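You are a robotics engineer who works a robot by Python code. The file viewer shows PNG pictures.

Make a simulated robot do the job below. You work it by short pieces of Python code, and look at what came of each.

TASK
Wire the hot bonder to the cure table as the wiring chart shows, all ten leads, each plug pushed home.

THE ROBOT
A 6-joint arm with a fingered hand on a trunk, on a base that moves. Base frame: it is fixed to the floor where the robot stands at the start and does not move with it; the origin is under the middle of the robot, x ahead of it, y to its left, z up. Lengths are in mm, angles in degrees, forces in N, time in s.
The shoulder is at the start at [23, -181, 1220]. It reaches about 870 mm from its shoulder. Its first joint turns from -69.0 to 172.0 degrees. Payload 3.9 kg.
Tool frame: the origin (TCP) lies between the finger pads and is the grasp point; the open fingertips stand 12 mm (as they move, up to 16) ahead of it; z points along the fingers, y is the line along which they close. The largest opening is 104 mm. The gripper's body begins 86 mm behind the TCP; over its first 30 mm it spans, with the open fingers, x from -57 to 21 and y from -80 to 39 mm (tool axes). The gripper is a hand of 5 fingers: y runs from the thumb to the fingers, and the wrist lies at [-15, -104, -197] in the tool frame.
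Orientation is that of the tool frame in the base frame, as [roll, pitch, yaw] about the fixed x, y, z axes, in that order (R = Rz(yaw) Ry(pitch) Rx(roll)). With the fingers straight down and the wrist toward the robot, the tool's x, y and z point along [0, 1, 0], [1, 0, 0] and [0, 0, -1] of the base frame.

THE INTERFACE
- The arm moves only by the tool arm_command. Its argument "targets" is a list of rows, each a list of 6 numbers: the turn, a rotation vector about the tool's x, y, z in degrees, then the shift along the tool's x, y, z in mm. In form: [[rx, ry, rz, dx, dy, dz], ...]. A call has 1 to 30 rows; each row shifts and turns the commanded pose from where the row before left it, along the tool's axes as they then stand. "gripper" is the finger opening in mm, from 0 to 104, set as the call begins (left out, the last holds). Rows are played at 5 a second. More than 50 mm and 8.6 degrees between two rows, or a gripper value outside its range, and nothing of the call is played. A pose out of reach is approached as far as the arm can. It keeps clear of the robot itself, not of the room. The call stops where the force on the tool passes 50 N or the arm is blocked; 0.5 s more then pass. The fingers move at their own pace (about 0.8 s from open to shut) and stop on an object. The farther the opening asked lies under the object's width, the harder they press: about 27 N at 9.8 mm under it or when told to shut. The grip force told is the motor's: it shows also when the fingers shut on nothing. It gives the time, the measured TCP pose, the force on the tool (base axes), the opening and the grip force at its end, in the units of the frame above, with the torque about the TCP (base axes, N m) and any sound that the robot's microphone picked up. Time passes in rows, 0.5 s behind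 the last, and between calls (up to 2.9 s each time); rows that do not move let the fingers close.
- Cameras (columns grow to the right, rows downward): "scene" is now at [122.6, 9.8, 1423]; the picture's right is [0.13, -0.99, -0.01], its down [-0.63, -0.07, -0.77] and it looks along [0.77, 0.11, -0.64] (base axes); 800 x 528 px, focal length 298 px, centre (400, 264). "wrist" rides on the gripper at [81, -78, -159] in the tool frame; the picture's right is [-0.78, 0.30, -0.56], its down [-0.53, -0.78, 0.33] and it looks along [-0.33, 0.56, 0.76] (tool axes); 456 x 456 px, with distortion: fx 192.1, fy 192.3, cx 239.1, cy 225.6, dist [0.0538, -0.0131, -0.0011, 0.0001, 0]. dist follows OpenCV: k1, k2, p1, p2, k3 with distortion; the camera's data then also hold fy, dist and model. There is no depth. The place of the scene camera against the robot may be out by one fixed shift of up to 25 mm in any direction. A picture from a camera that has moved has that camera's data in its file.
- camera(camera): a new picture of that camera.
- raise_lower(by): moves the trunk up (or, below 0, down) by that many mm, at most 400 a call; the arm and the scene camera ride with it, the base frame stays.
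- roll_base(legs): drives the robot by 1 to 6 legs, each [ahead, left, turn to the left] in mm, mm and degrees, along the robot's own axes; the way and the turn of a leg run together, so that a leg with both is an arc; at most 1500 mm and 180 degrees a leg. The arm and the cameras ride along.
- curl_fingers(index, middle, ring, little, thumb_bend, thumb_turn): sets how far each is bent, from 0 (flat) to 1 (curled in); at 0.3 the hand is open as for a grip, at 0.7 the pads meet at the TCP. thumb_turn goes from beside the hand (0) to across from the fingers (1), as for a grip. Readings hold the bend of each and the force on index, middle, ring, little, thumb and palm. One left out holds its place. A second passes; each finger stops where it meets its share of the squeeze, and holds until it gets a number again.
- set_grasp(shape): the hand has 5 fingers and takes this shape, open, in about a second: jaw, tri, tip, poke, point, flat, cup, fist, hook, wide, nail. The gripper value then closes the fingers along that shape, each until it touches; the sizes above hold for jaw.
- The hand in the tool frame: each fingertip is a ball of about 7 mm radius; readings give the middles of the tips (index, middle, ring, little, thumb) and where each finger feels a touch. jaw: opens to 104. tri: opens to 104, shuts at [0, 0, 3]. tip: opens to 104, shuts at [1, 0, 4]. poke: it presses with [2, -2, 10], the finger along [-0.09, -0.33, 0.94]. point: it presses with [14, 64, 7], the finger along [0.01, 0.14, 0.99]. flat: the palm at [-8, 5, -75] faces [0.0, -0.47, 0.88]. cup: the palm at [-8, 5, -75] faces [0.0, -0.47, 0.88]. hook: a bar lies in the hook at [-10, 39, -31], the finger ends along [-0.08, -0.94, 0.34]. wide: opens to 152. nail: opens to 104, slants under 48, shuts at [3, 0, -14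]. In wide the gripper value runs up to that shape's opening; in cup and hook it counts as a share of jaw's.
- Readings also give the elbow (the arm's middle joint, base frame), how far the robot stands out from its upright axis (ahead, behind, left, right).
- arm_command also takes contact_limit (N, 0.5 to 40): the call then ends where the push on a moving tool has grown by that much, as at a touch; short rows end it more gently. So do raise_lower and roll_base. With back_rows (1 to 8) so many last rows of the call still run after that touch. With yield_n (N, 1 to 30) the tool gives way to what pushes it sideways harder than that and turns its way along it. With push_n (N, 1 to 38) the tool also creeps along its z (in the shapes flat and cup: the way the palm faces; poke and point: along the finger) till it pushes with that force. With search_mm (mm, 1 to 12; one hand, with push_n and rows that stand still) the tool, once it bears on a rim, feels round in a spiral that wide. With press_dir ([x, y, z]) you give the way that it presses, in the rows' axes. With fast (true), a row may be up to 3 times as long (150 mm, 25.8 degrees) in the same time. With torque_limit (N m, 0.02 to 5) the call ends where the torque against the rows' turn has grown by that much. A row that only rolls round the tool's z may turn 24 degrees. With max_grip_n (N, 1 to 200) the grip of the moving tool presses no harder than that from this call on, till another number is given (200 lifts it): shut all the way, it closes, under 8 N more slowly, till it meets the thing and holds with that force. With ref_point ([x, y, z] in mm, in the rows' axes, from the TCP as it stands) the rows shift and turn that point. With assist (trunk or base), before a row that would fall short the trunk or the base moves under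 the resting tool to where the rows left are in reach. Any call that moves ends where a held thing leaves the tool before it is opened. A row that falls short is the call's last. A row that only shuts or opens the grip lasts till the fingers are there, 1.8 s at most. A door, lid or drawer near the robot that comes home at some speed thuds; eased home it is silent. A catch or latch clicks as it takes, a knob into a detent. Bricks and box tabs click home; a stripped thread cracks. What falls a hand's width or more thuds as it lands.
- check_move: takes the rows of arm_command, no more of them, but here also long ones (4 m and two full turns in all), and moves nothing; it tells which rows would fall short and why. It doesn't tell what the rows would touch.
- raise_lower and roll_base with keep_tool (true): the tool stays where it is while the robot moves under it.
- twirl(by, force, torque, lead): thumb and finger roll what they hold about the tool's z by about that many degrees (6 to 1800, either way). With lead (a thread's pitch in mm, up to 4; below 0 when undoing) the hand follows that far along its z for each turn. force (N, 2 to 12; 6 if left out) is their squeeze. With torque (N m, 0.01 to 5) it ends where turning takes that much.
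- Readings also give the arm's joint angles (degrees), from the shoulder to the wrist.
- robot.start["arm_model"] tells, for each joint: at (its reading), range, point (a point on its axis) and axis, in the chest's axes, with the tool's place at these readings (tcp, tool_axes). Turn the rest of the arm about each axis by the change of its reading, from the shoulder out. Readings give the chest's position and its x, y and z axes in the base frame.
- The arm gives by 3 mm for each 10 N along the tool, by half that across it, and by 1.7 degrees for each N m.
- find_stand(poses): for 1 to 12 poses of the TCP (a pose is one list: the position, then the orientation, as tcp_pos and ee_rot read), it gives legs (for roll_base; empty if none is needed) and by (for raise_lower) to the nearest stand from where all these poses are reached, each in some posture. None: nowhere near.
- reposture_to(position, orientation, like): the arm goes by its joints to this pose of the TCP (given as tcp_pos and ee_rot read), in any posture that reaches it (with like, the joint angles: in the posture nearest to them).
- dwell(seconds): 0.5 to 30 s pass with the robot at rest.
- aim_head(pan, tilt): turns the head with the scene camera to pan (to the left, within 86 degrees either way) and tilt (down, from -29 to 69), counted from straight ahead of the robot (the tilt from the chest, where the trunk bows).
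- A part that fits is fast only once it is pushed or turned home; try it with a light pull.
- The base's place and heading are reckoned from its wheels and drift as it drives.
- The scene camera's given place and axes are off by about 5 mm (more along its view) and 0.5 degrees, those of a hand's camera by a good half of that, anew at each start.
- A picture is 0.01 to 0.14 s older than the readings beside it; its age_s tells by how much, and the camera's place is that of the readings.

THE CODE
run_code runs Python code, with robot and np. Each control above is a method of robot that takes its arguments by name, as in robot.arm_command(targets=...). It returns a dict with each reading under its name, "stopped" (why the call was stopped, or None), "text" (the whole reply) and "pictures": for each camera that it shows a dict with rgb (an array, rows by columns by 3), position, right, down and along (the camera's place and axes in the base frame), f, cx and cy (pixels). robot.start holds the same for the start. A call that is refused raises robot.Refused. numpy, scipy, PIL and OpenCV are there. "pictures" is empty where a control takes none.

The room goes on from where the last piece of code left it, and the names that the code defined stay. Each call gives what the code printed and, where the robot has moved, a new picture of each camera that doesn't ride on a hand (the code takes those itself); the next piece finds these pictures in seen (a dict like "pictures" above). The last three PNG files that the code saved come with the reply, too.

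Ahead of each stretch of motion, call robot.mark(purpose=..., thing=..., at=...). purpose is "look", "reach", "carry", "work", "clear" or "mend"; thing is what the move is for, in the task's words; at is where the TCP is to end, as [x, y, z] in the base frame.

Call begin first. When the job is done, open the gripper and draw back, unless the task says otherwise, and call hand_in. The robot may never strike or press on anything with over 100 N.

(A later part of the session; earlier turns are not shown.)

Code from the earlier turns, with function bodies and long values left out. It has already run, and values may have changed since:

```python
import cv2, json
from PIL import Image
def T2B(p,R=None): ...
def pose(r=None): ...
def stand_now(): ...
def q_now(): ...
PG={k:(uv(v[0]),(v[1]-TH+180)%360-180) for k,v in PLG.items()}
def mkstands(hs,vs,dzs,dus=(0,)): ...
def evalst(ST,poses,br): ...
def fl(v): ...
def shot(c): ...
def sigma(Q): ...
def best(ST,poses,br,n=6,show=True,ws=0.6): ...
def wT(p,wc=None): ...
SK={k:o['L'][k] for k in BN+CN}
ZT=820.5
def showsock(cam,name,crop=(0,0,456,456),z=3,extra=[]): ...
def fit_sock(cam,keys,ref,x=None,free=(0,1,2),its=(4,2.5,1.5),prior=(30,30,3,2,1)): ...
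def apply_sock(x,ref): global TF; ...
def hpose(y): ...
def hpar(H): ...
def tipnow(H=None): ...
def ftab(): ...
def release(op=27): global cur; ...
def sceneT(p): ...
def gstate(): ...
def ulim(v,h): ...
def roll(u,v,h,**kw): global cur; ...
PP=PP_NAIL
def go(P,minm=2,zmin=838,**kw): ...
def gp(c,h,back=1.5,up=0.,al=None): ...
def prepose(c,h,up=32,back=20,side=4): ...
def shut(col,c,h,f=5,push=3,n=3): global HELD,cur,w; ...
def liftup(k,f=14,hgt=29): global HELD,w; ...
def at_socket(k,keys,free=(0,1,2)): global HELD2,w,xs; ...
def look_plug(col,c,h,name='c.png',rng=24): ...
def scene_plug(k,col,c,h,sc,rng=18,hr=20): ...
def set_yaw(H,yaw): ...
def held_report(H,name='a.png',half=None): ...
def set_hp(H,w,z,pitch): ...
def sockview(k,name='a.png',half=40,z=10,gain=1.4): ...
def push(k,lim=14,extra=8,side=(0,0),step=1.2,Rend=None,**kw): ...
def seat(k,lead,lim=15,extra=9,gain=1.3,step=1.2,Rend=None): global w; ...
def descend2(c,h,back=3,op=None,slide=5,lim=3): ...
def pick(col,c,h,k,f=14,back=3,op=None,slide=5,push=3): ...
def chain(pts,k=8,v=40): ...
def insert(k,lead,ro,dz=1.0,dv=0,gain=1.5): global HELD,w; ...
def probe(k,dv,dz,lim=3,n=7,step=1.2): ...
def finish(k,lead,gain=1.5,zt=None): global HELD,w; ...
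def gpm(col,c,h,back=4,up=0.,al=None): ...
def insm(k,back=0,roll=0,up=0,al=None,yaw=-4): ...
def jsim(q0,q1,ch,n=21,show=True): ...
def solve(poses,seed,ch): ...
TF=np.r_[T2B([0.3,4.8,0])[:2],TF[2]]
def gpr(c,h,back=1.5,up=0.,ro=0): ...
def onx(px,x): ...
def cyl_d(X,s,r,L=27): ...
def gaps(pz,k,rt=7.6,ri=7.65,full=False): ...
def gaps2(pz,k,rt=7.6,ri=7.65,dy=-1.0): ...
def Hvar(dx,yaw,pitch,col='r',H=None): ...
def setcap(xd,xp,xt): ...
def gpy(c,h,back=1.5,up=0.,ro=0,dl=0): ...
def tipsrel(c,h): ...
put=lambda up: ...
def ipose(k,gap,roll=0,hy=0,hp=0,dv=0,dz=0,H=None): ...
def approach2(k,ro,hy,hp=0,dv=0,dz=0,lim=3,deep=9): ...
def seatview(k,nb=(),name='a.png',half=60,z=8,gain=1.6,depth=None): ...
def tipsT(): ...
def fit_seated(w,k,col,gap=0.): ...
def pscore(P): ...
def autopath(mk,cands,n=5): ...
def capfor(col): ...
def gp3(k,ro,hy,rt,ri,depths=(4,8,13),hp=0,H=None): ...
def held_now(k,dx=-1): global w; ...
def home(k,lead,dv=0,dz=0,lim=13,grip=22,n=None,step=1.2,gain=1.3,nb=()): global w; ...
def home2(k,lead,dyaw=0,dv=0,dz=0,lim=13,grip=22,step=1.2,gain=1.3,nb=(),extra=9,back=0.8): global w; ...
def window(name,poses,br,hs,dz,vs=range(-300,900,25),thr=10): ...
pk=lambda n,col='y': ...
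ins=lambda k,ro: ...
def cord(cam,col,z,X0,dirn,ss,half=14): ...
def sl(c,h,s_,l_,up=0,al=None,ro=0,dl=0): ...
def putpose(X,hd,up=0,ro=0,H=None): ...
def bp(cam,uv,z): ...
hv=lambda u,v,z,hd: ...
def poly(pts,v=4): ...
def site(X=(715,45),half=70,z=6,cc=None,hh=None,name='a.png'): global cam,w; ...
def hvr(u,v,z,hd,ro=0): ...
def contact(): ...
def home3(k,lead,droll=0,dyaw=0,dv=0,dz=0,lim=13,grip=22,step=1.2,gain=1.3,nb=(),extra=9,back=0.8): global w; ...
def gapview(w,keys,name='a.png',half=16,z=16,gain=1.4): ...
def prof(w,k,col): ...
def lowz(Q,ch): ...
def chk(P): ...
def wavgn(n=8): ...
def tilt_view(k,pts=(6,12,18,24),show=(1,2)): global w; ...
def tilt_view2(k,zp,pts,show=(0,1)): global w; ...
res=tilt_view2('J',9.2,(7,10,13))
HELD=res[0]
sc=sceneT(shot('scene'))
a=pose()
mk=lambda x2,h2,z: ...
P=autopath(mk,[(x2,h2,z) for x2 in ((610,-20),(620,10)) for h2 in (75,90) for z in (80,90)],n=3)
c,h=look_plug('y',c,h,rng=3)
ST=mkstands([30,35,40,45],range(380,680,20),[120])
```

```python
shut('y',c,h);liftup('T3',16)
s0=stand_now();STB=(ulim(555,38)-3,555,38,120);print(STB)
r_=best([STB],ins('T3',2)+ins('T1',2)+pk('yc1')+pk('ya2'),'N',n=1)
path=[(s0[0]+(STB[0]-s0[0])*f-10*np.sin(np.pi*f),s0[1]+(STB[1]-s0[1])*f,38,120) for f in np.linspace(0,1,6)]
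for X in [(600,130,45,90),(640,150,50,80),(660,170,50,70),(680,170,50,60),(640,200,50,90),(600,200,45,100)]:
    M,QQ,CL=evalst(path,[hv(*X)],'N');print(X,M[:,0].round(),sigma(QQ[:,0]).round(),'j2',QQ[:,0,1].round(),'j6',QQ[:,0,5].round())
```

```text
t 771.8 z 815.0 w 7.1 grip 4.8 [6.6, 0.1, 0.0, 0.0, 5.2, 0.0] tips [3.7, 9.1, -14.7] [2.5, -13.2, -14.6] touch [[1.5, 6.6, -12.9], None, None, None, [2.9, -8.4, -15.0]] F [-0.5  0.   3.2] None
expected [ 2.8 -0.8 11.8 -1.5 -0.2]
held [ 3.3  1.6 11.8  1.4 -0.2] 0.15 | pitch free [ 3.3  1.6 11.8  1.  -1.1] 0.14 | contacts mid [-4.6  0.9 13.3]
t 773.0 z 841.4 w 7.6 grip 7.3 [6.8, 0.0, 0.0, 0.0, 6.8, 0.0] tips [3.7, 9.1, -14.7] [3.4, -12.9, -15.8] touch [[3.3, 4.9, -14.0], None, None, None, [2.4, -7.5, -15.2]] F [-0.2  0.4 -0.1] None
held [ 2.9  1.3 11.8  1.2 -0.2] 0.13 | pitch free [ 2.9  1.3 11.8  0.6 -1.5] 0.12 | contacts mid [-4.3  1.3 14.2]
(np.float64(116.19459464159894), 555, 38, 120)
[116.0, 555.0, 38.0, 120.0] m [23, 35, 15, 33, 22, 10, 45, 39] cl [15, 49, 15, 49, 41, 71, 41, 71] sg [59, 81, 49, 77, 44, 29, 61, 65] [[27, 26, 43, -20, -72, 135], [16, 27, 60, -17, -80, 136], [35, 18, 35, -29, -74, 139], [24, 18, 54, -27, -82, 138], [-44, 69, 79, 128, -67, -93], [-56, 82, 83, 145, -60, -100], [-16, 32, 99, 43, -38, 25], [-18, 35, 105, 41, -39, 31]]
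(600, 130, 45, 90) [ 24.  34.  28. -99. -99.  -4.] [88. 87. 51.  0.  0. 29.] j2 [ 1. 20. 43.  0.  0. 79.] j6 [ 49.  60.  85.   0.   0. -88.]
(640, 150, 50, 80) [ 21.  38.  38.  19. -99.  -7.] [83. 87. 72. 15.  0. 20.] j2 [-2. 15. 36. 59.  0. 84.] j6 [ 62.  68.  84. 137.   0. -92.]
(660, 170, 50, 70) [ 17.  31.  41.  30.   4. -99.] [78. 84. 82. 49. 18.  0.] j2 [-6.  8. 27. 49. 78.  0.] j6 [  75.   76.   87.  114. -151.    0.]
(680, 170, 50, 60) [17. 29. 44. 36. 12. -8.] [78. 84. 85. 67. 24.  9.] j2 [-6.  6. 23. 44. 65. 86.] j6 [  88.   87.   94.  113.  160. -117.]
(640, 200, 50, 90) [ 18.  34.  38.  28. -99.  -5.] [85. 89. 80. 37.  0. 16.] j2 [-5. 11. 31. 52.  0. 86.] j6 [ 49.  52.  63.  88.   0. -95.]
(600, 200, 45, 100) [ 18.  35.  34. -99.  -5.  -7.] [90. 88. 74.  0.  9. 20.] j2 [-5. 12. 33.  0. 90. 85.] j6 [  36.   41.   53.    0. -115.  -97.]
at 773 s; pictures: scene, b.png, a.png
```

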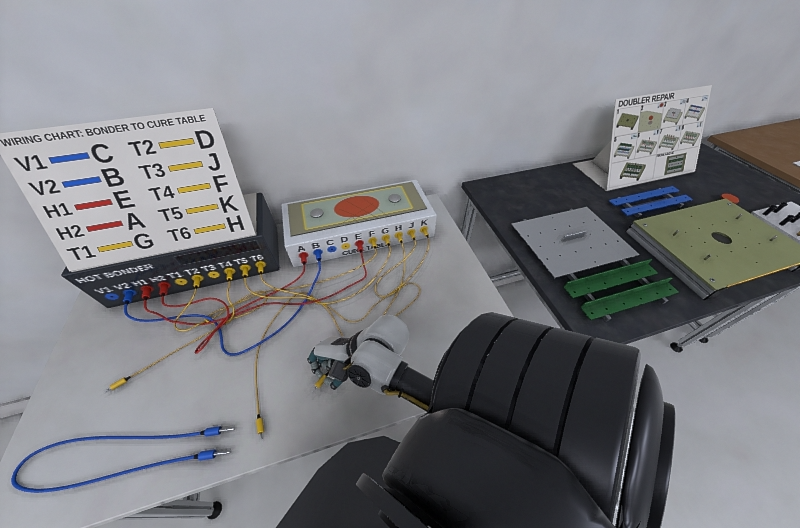

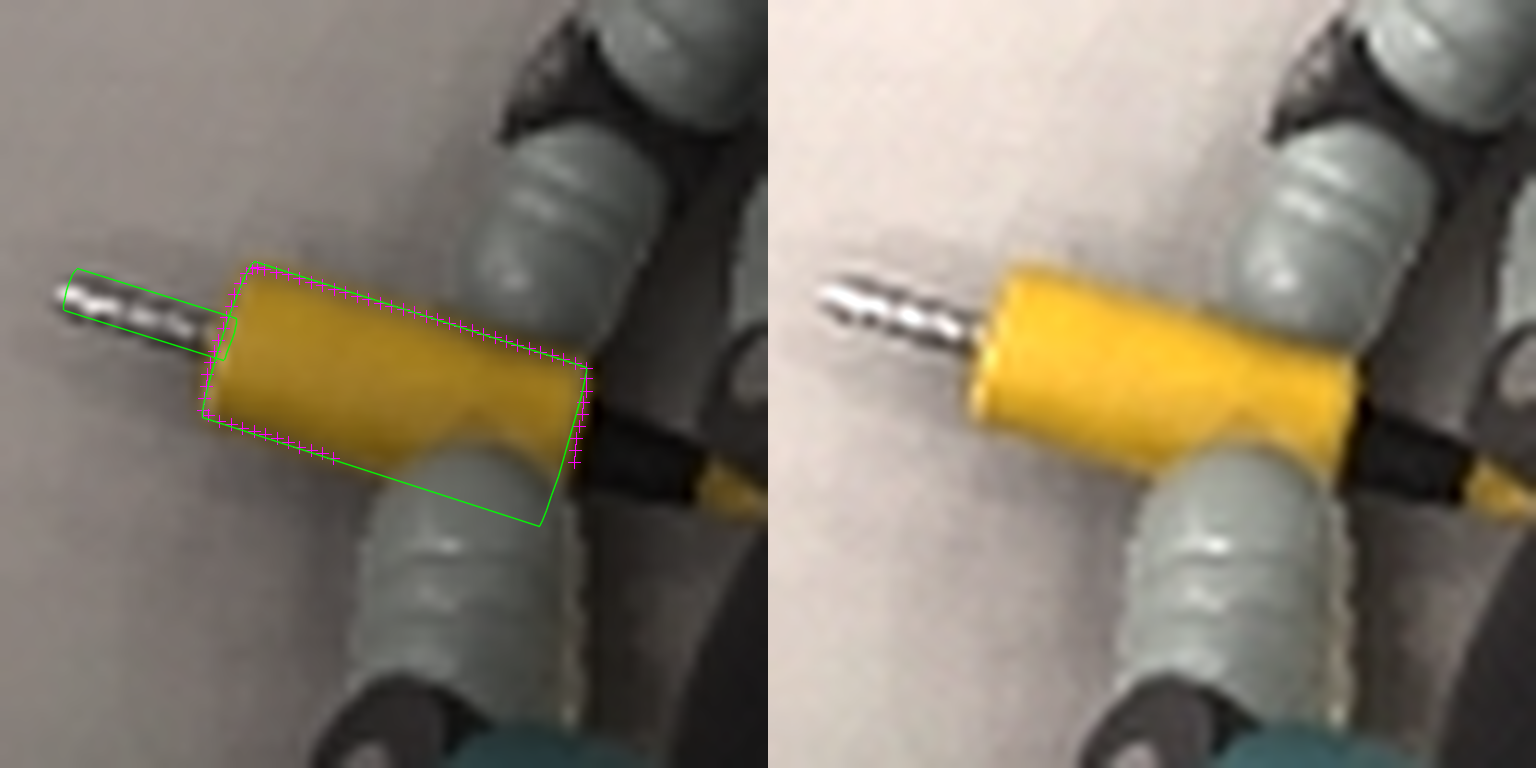

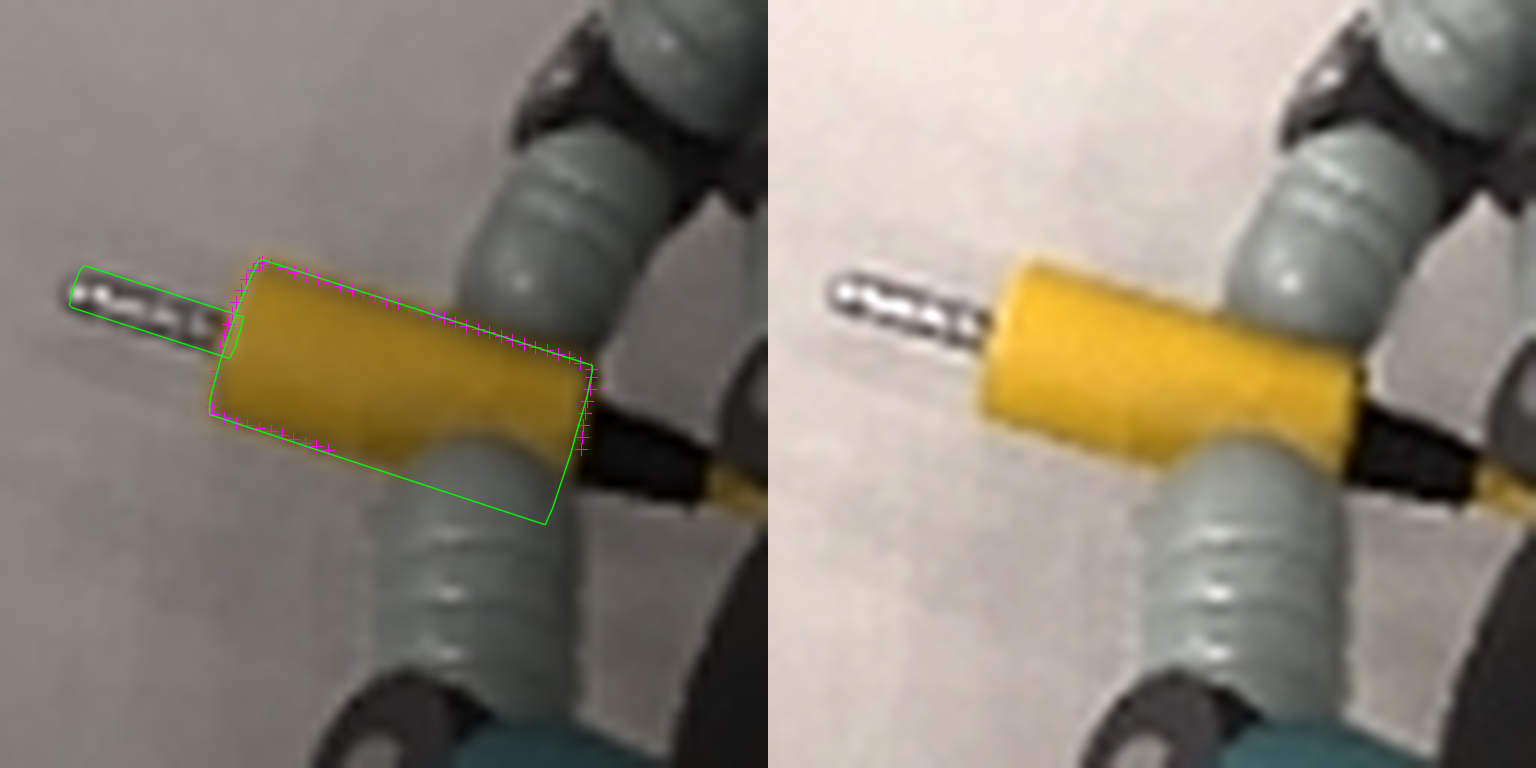

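```python
ST=mkstands([36,38,40,42],range(470,580,20),[120],dus=(3,))
r_=best(ST,ins('T3',2)+ins('T1',2)+pk('yc1')+pk('ya2'),'N',n=4)
STB=(ulim(520,38)-3,520,38,120);r_=best([STB],ins('T3',2)+ins('T1',2)+pk('yc1')+pk('ya2'),'N',n=1)
for X in [(690,250,58,45),(690,250,58,60),(690,280,58,60),(700,230,58,40)]:
    M,QQ,CL=evalst([STB],[hv(*X)],'N');print(X,M[:,0].round(),sigma(QQ[:,0]).round(),QQ[0,0].round())
for X in [(690,40,58,55),(690,70,58,55),(690,0,58,55)]:
    M,QQ,CL=evalst([s0],[hv(*X)],'N');print('now',X,M[:,0].round(),sigma(QQ[:,0]).round(),QQ[0,0].round())
```

```text
[118.0, 550.0, 36.0, 120.0] m [21, 35, 12, 31, 25, 15, 46, 40] cl [15, 49, 15, 49, 41, 71, 41, 71] sg [56, 80, 44, 74, 45, 31, 65, 69] [[30, 24, 41, -23, -71, 135], [19, 24, 58, -20, -80, 135], [38, 16, 32, -32, -73, 140], [27, 15, 51, -29, -81, 138], [-41, 68, 81, 123, -69, -89], [-51, 80, 85, 139, -61, -95], [-13, 28, 98, 42, -41, 22], [-15, 32, 104, 40, -43, 27]]
[111.0, 570.0, 38.0, 120.0] m [21, 36, 14, 33, 23, 12, 46, 40] cl [15, 49, 15, 49, 41, 71, 41, 71] sg [54, 78, 47, 75, 44, 31, 57, 60] [[28, 28, 41, -20, -70, 135], [16, 28, 59, -16, -79, 136], [35, 20, 34, -28, -72, 139], [24, 19, 53, -25, -81, 137], [-43, 69, 75, 128, -70, -95], [-54, 80, 79, 144, -64, -101], [-17, 35, 98, 46, -36, 24], [-19, 39, 104, 44, -37, 31]]
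[118.0, 530.0, 38.0, 120.0] m [22, 34, 12, 32, 22, 10, 45, 40] cl [15, 49, 15, 49, 41, 71, 41, 71] sg [58, 81, 45, 74, 44, 28, 67, 71] [[29, 24, 42, -23, -74, 136], [18, 24, 59, -20, -81, 137], [38, 16, 32, -31, -74, 141], [26, 15, 52, -29, -83, 139], [-44, 69, 84, 127, -64, -89], [-56, 82, 87, 144, -57, -97], [-13, 27, 99, 39, -41, 25], [-15, 30, 104, 37, -43, 30]]
[111.0, 570.0, 36.0, 120.0] m [17, 36, 10, 31, 28, 17, 47, 41] cl [15, 49, 15, 49, 41, 71, 41, 71] sg [50, 77, 40, 73, 45, 33, 61, 64] [[31, 26, 37, -22, -69, 134], [19, 26, 56, -19, -77, 134], [39, 18, 30, -31, -70, 139], [26, 17, 51, -28, -80, 137], [-38, 67, 76, 123, -73, -92], [-49, 78, 80, 137, -66, -96], [-14, 32, 97, 46, -39, 21], [-16, 36, 103, 45, -40, 27]]
[118.0, 520.0, 38.0, 120.0] m [22, 33, 10, 30, 22, 11, 46, 40] cl [15, 49, 15, 49, 41, 71, 41, 71] sg [57, 81, 42, 73, 45, 28, 69, 73] [[30, 23, 42, -24, -74, 136], [19, 23, 59, -21, -82, 137], [39, 15, 30, -32, -74, 142], [28, 14, 50, -30, -83, 139], [-44, 69, 86, 125, -63, -87], [-55, 82, 89, 143, -55, -95], [-12, 26, 98, 37, -42, 24], [-13, 28, 104, 36, -45, 30]]
(690, 250, 58, 45) [23.] [49.] [-43.  57.  99. -10. -45. 145.]
(690, 250, 58, 60) [14.] [24.] [-51.  66.  92. -23. -26. 158.]
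(690, 280, 58, 60) [22.] [38.] [-44.  59.  96. -13. -32. 138.]
(700, 230, 58, 40) [24.] [51.] [-42.  58.  97.  -7. -47. 147.]
now (690, 40, 58, 55) [32.] [87.] [ -2.   9.  95. -24. -60.  91.]
now (690, 70, 58, 55) [28.] [86.] [  1.   5.  92. -28. -60.  90.]
now (690, 0, 58, 55) [38.] [88.] [ -7.  15.  98. -19. -60.  94.]
at 773 s; pictures: none, as the robot has not moved
```

```python
STB=(ulim(550,37)-4,550,37,120)
P=chain([pose(),hv(590,85,44,88),hv(695,40,48,44)],k=6);print(chk(P))
robot.mark(purpose='carry',thing='lead plug to socket T3',at=fl(T2B(insm('T3',40)[0])))
if go(P,gripper=0,max_grip_n=20):
    gstate()
    if roll(114,325,37.5,keep_tool=True):
        print(pose()[0].round(),q_now().round(),ftab().round(1))
        roll(*STB[:3]);gstate();HELD2,w=held_report(HELD)
        cam=wT(w);Image.fromarray(cv2.resize(np.clip(w['rgb']*1.2,0,255).astype(np.uint8),None,fx=2.2,fy=2.2,interpolation=cv2.INTER_CUBIC)).save('b.png')
```

```text
(True, 'every row is in reach\nfingertips at the last pose, as now bent (base frame): [[673.0, 188.0, 870.0], [646.0, 168.0, 904.0], [635.0, 153.0, 901.0], [627.0, 143.0')
{'n': 12, 'err': np.float64(0.0), 'margin': [42.0, 28.0, 25.0, 131.0, 51.0, 70.0], 'clear': 70, 'sigma': 79, 'step': 9, 'zmin': 842, 'qend': [1.0, 5.0, 90.0, -33.0, -64.0, 102.0]}
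t 776.2 z 856.8 w 6.8 grip 9.0 [7.8, 0.0, 0.1, 0.1, 7.7, 0.0] tips [3.7, 9.1, -14.7] [3.4, -12.9, -15.8] touch [[3.3, 5.5, -13.8], None, None, None, [2.4, -7.1, -15.2]] F [-0.5 -0.4  0.4] None
legs [[171.665, 221.108, -0.261]] excess -6.9 clear 86
stand [121. 324.  38. 119.]
[702.  41. 856.] [-42.  56.  96. -10. -44. 143.] [-0.6 -0.6 -0.1]
legs [[134.36, 182.343, -0.561]] excess -0.2 clear 88
stand [115. 551.  37. 119.]
t 785.0 z 857.5 w 6.3 grip 9.7 [7.3, 0.0, 0.0, 0.0, 7.2, 0.1] tips [4.5, 9.5, -13.7] [2.4, -13.2, -14.9] touch [[4.7, 3.7, -13.2], None, None, None, [3.0, -7.4, -13.7]] F [ 0.1  0.3 -0.4] None
held [ 3.3  2.2 11.8  3.2 -0.2] 0.08 | pitch free [ 3.2  2.2 11.8  3.1 -0.8] 0.06 | contacts mid [-2.9  1.8 13.7]
at 785 s; pictures: scene, a.png, b.png
```

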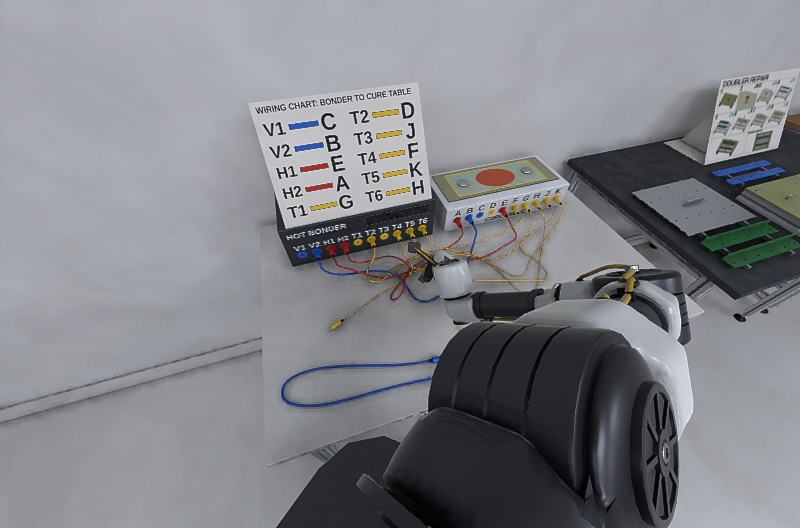

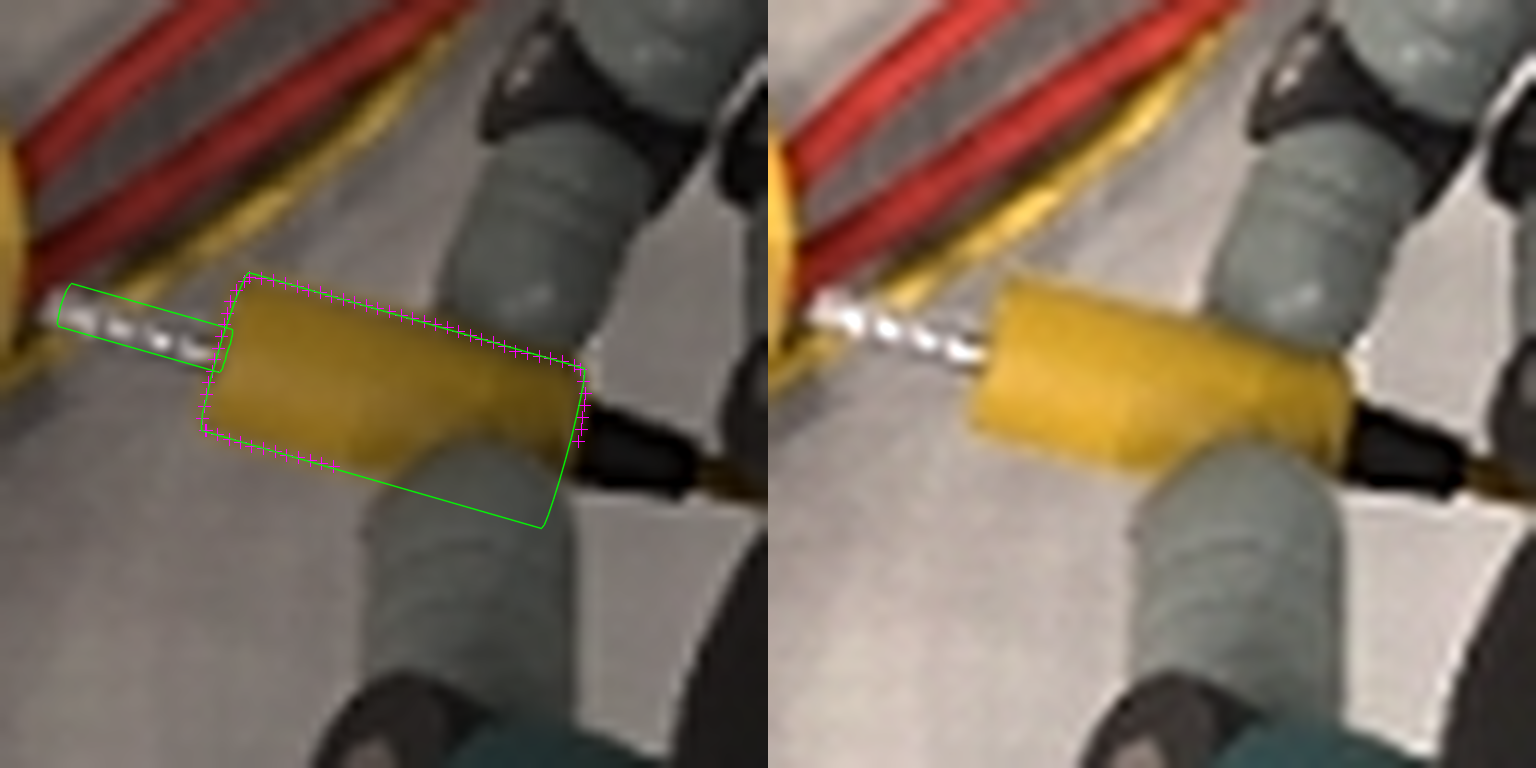

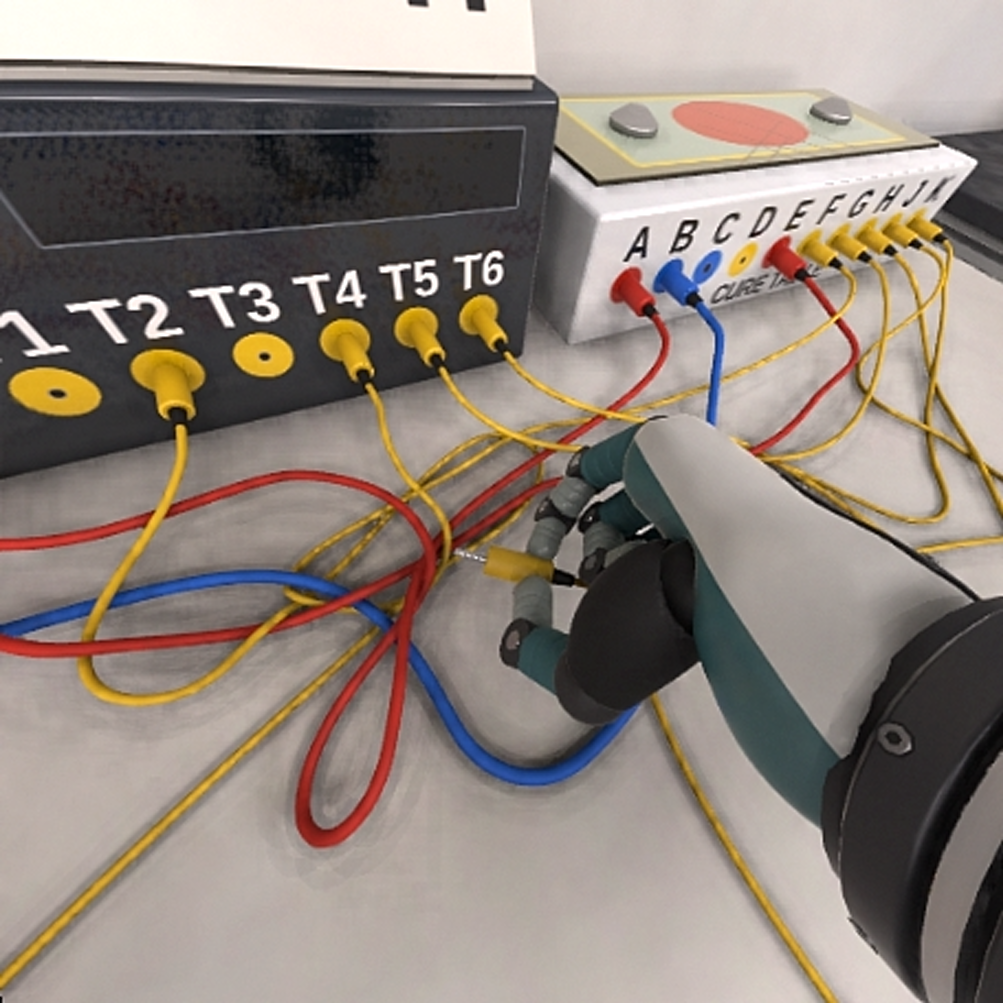

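```python
import inspect
w=wavgn(6)
from PIL import Image
Image.fromarray(w['rgb']).resize((912,912),Image.LANCZOS).save('a.png')
s=shot('scene');Image.fromarray(s['rgb']).resize((1600,1056),Image.LANCZOS).save('c.png')
print(pose(),stand_now(),TF)
```

```text
(array([695.67, 266.6 , 857.48]), array([[ 0.64,  0.69,  0.34],
       [ 0.61, -0.73,  0.32],
       [ 0.47,  0.01, -0.88]])) (np.float64(114.85875751814199), np.float64(550.9075730561916), np.float64(36.76086022236646), 118.69999999999982) [-1.88 -8.72 13.44]
at 785 s; pictures: a.png, c.png
```

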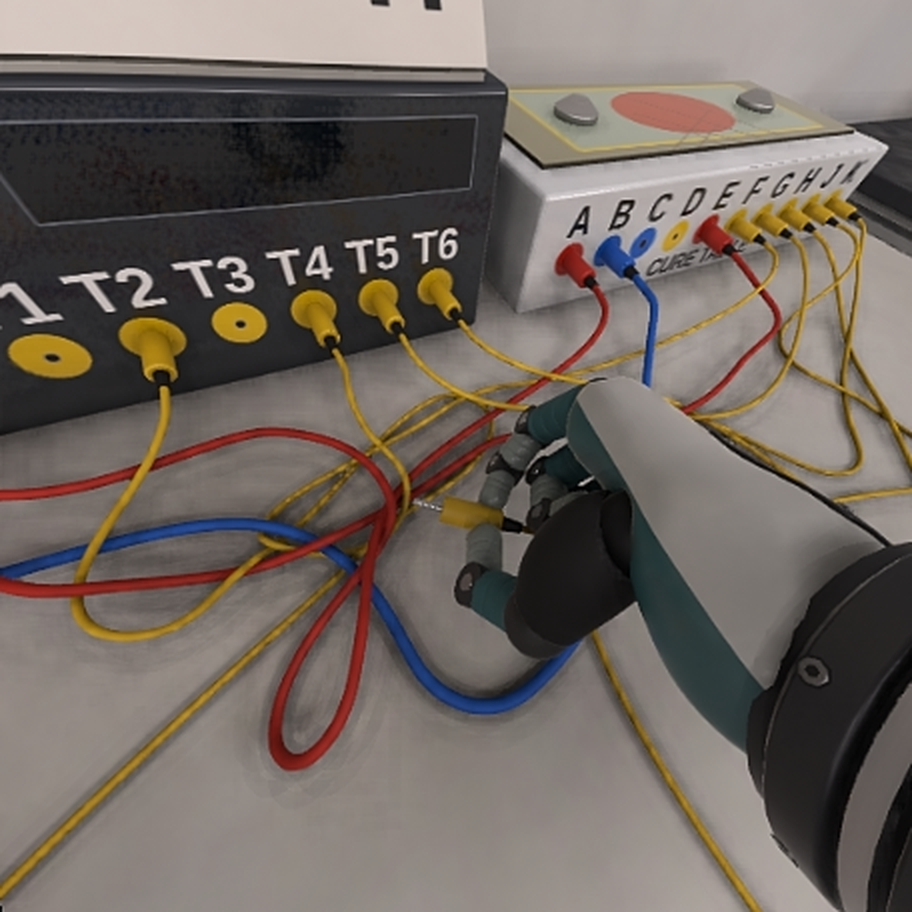

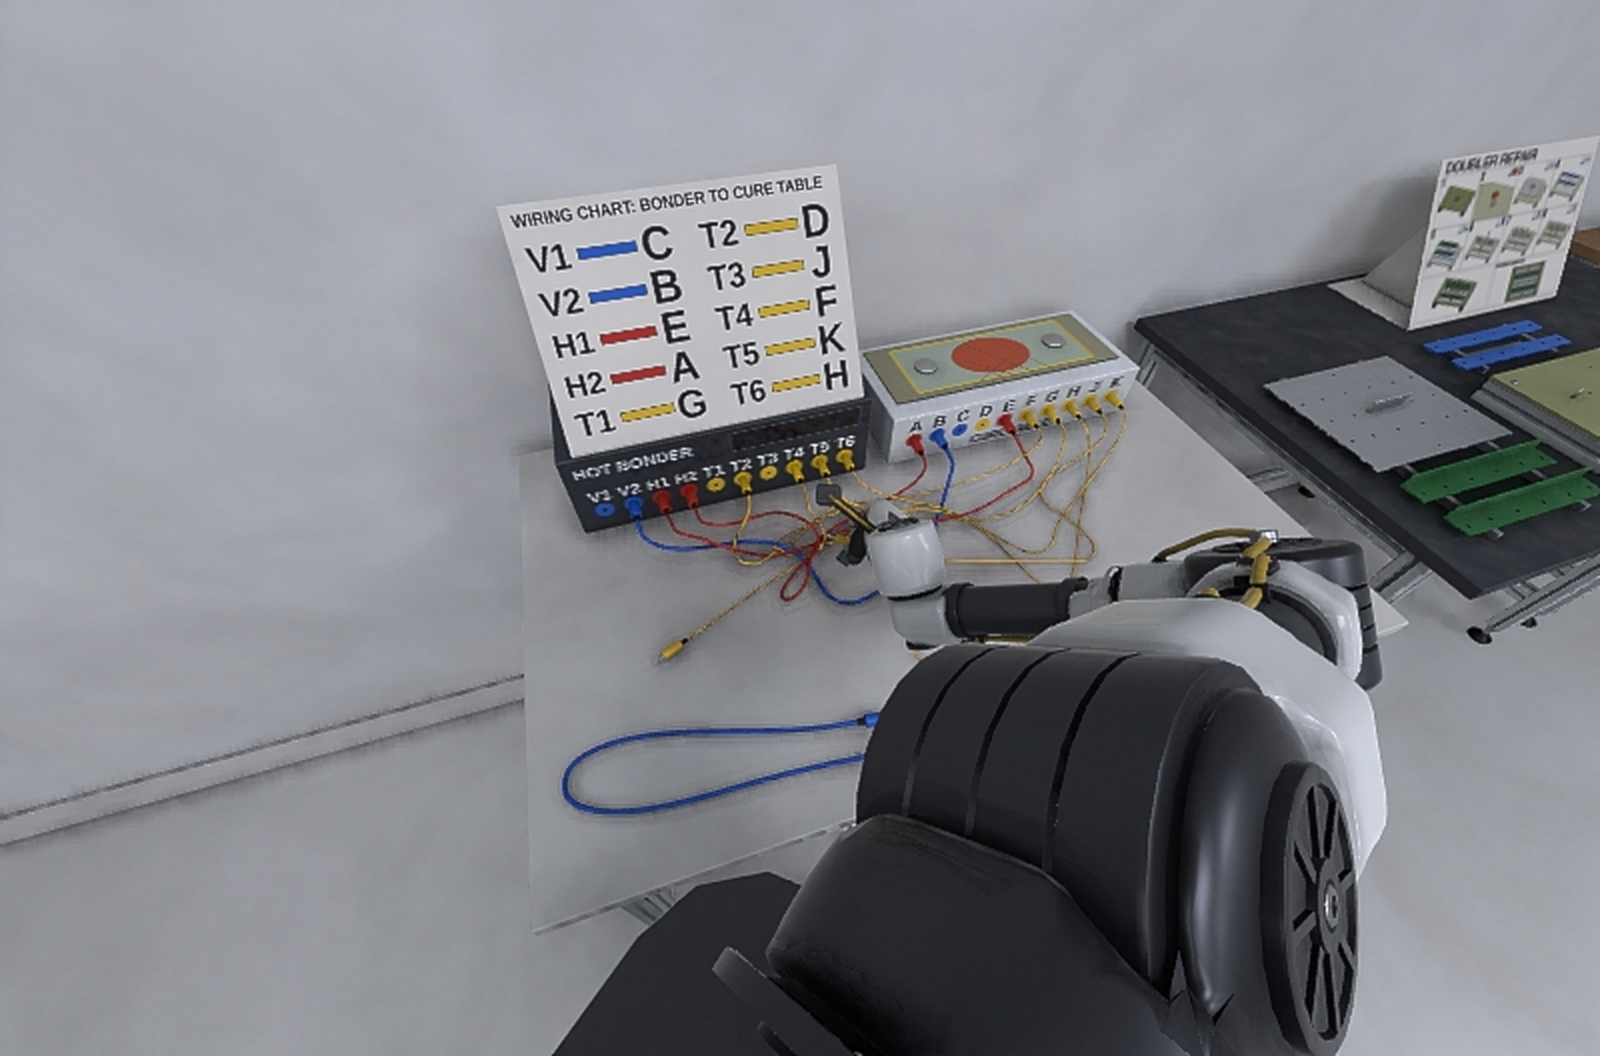

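```python
xs,n,e=fit_sock(wT(w),['T1','T3','C','D'],'T3',its=(10,6,4,2.5,1.5));print(xs.round(2),n,e)
apply_sock(xs,'T3');showsock(wT(w),'b.png',z=2);s0=stand_now();print(s0,pose()[0],tipnow(HELD2),hpar(HELD),hpar(HELD2),ftab())
for ro,hy in [(0,2),(1,2),(2,2),(1,3),(2,3),(1,4),(3,3)]:
    print(ro,hy,gp3('T3',ro,hy,6.3,6.3,H=HELD2))
```

```text
[ 9.02  1.38 -0.32  0.    0.  ] {'T1': 104, 'T3': 76, 'C': 38, 'D': 44} 0.1432744178359826
(np.float64(104.65243984380075), np.float64(545.3914609870387), np.float64(37.07613882856236), 118.69999999999982) [687.02 264.29 857.48] [705.97 287.58 869.05] [ 2.94  1.28 11.79  1.18 -0.2 ] [ 3.29  2.18 11.79  3.2  -0.2 ] [ 0.07  0.29 -0.4 ]
0 2 [(4.8, 3.9), (2.1, 2.8), (0.1, 2.7)]
1 2 [(5.0, 3.5), (2.4, 2.3), (0.4, 2.1)]
2 2 [(5.2, 3.0), (2.7, 1.8), (0.8, 1.6)]
1 3 [(5.8, 2.8), (3.2, 1.8), (1.2, 1.7)]
2 3 [(6.0, 2.4), (3.5, 1.3), (1.5, 1.1)]
1 4 [(6.6, 2.2), (4.0, 1.3), (1.9, 1.2)]
3 3 [(6.3, 1.9), (3.8, 0.7), (1.8, 0.6)]
at 785 s; pictures: b.png
```

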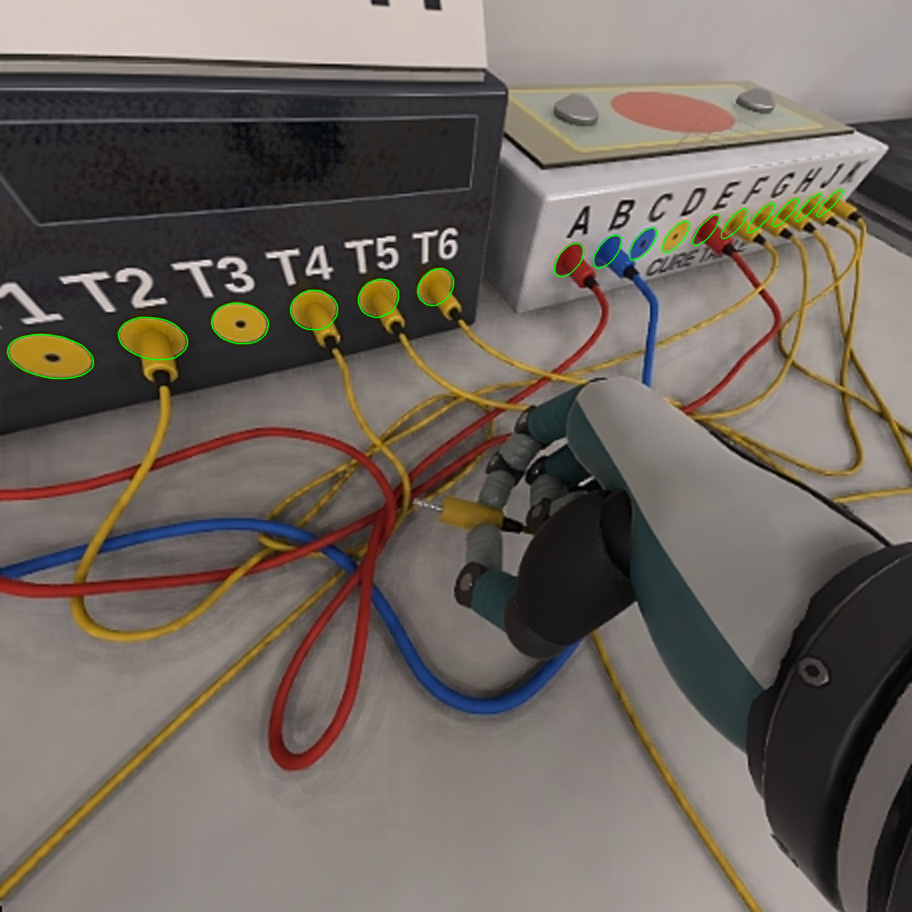

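```python
HELD=HELD2
tg=ipose('T3',24,1,2.5)
print(tg[0]+tg[1]@PP)
pre=ipose('T3',48,1,5,dv=6,dz=9)
def mk(z,hd): return chain([pose(),hv(694,278,z,40),hv(740,325,z,hd),pre,tg],v=30)
P=autopath(mk,[(66,22),(66,28),(68,16)])
print([ (p+R@PP-[0,0,ZT]).round().tolist() for p,R in P])
print(chk(P))
```

```text
[798.85 326.9  867.16]
(66, 22) 8 [28.0, 49.0, 46.0, 145.0, 37.0, 32.0] sg 56 cl 64 err 0.0 step 11
(66, 28) 8 [28.0, 49.0, 46.0, 145.0, 37.0, 32.0] sg 57 cl 64 err 0.0 step 11
(68, 16) 8 [27.0, 49.0, 45.0, 145.0, 36.0, 32.0] sg 55 cl 64 err 0.0 step 11
[[690.0, 271.0, 60.0], [707.0, 291.0, 66.0], [725.0, 310.0, 66.0], [742.0, 324.0, 65.0], [758.0, 328.0, 61.0], [774.0, 330.0, 56.0], [791.0, 328.0, 49.0], [799.0, 327.0, 47.0]]
(True, 'every row is in reach\nfingertips at the last pose, as now bent (base frame): [[713.0, 490.0, 867.0], [679.0, 491.0, 901.0], [662.0, 489.0, 898.0], [648.0, 486.0')
at 785 s; pictures: scene
```

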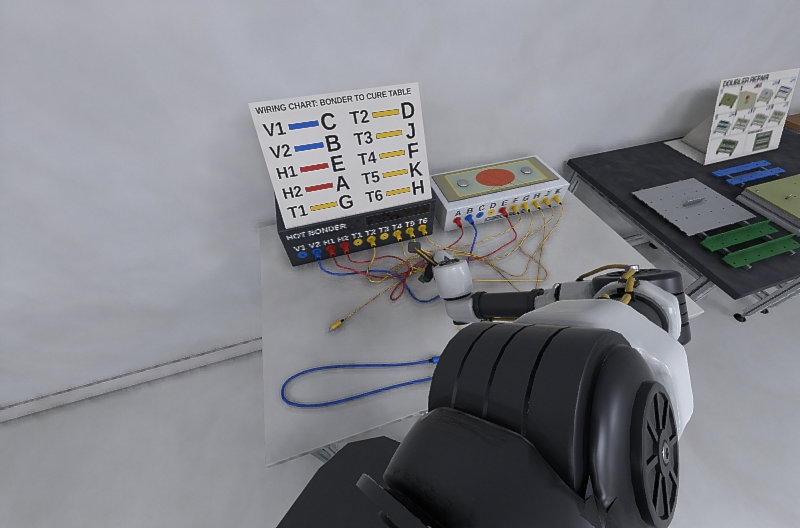

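```python
robot.mark(purpose='carry',thing='yellow lead plug to socket T3',at=fl(T2B(tg[0])))
ok=go(P,contact_limit=4);print(ok,ftab().round(1));gstate()
at_socket('T3',['T3','T1']);print((tipnow(HELD2)-SK['T3']).round(1))
```

```text
{'n': 8, 'err': np.float64(0.0), 'margin': [28.0, 49.0, 46.0, 145.0, 37.0, 32.0], 'clear': 64, 'sigma': 56, 'step': 11, 'zmin': 853, 'qend': [15.0, 26.0, 62.0, -19.0, -75.0, 133.0]}
True [ 0.2 -0.7  0.1]
t 791.7 z 851.3 w 5.8 grip 8.5 [8.1, 0.1, 0.1, 0.1, 7.5, 0.0] tips [3.7, 9.3, -13.6] [1.9, -13.5, -15.2] touch [[3.1, 4.6, -12.8], None, None, None, [2.5, -6.6, -13.5]] F [ 0.2 -0.7  0.1] None
held [ 2.3  2.5 11.8  5.1 -0.2] 0.06 | pitch free [ 2.2  2.5 11.8  4.7 -1. ] 0.06 | contacts mid [-3.7  1.  12.9]
sock [-0.41 -1.23  0.07  0.    0.  ] {'T3': 67, 'T1': 116} 0.07
[-23.4   1.9  -0.8]
at 792 s; pictures: scene, a.png, b.png
```

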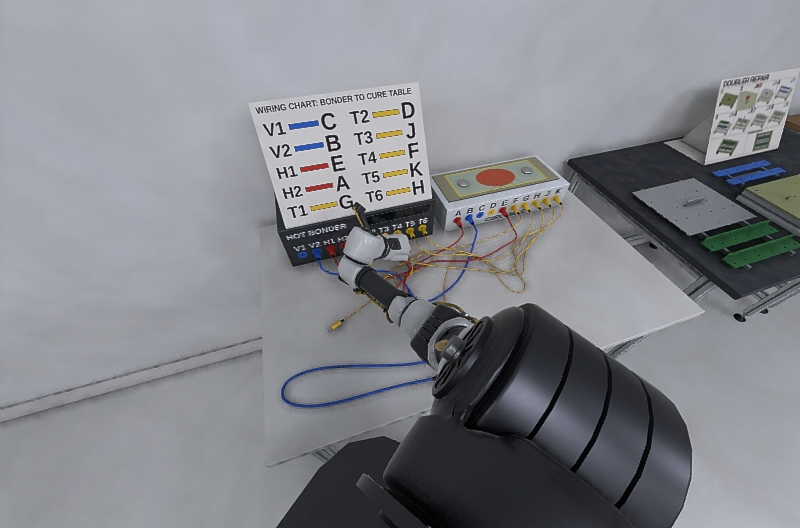

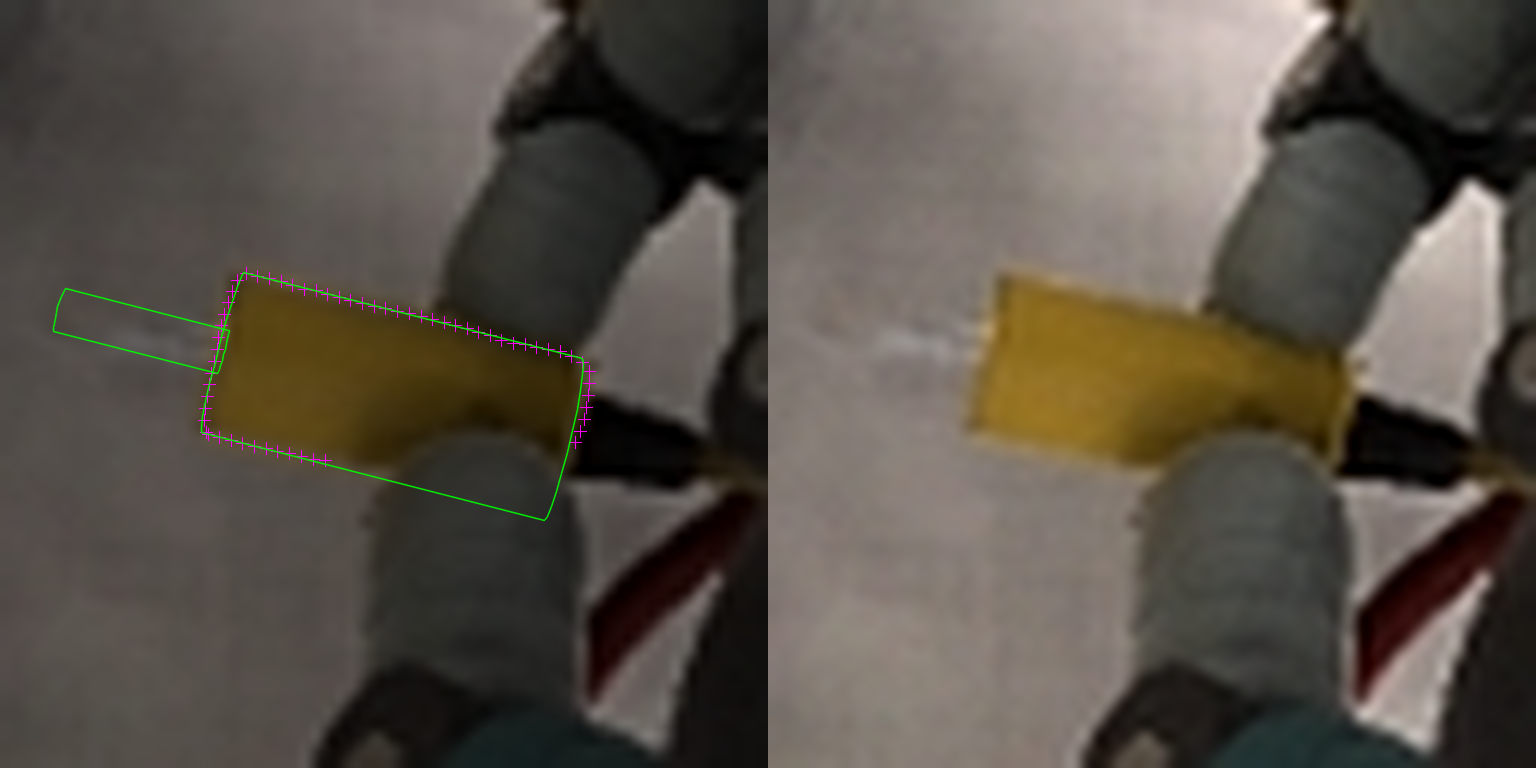

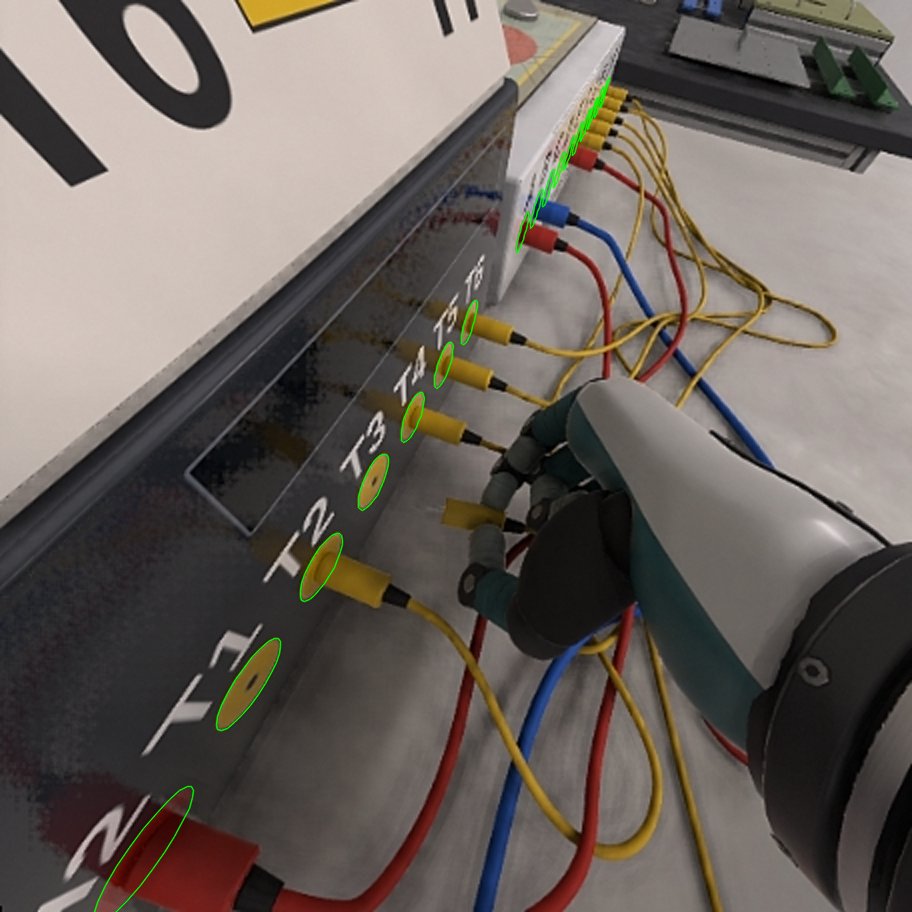

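```python
HELD=HELD2
res=tilt_view2('T3',12.3,[0,-4,-8,4],show=(0,2))
for ro,hy in [(0,0),(0,1),(0,2),(1,1),(1,2),(2,1),(2,2),(1,3)]:
    print(ro,hy,gp3('T3',ro,hy,6.3,6.3,H=res[0]))
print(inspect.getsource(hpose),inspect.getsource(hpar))
```

```text
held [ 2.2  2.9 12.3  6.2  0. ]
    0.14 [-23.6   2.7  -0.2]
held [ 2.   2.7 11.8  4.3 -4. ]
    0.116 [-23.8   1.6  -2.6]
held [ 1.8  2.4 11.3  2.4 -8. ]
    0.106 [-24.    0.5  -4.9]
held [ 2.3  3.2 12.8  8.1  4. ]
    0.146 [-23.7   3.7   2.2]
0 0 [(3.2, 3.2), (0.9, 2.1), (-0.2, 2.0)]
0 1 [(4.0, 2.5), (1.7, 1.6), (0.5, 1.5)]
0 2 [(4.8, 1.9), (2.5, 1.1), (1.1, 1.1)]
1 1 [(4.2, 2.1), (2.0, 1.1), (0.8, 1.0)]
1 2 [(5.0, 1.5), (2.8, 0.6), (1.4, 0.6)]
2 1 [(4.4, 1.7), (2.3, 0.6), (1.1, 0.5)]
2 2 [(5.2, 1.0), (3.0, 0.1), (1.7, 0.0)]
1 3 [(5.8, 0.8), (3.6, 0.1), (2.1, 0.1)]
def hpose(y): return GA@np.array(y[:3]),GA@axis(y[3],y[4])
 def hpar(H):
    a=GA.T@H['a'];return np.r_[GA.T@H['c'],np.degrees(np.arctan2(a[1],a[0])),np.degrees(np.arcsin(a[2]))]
at 793 s; pictures: a.png
```

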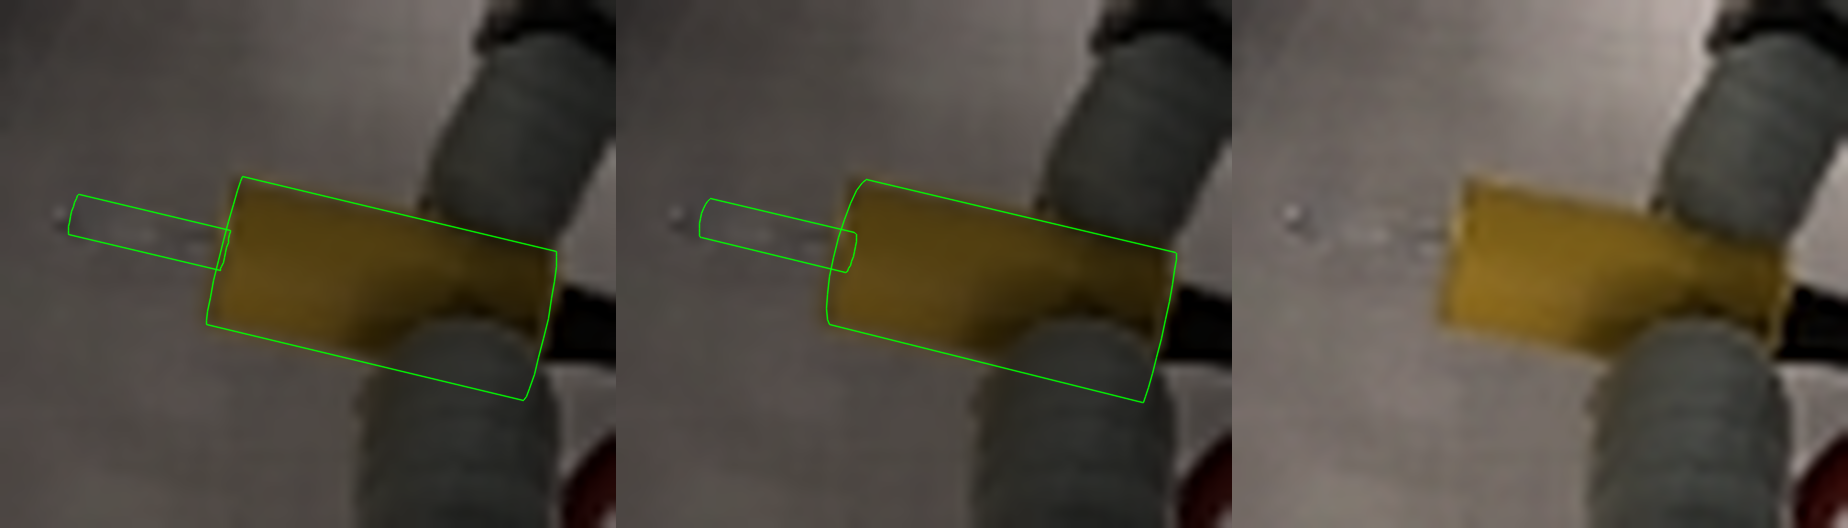

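```python
HELD=set_hp(HELD,w,12.3,0.5)
approach2('T3',0.5,-0.5,0,dz=0.4,deep=9)
w=sockview('T3','b.png');print(contact());H1,yaw=held_now('T3')
```

```text
held [ 2.3  2.9 12.3  6.5  0.5]
STOP stopped in row 8: the force on the tool changed by as much as was asked; the commanded pose now lies on the row's line, as far along as the tool got
tip-socket [ 0.6  0.5 -0.8] F [-2.4  0.3 -0.1] w 4.9 touch [[4.8, 3.4, -11.4], [2.6, -7.9, -10.5]] ["stopped in row 8: the force on the tool changed by as much as was asked; the commanded pose now lies on the row's line, as far along as the tool got"]
tip-socket (picture) [0.4 0.5 0.4]
(array([-2.4,  0.3, -0.1]), [[850.0, 338.0, 864.0], [830.0, 340.0, 863.0], [810.0, 342.0, 862.0]])
held [ 2.4  3.2 12.3  7.   0.5] 0.12 tip [0.5 1.1 0.4] world yaw 6.5 F [-2.4  0.3 -0.1]
at 795 s; pictures: scene, b.png
```

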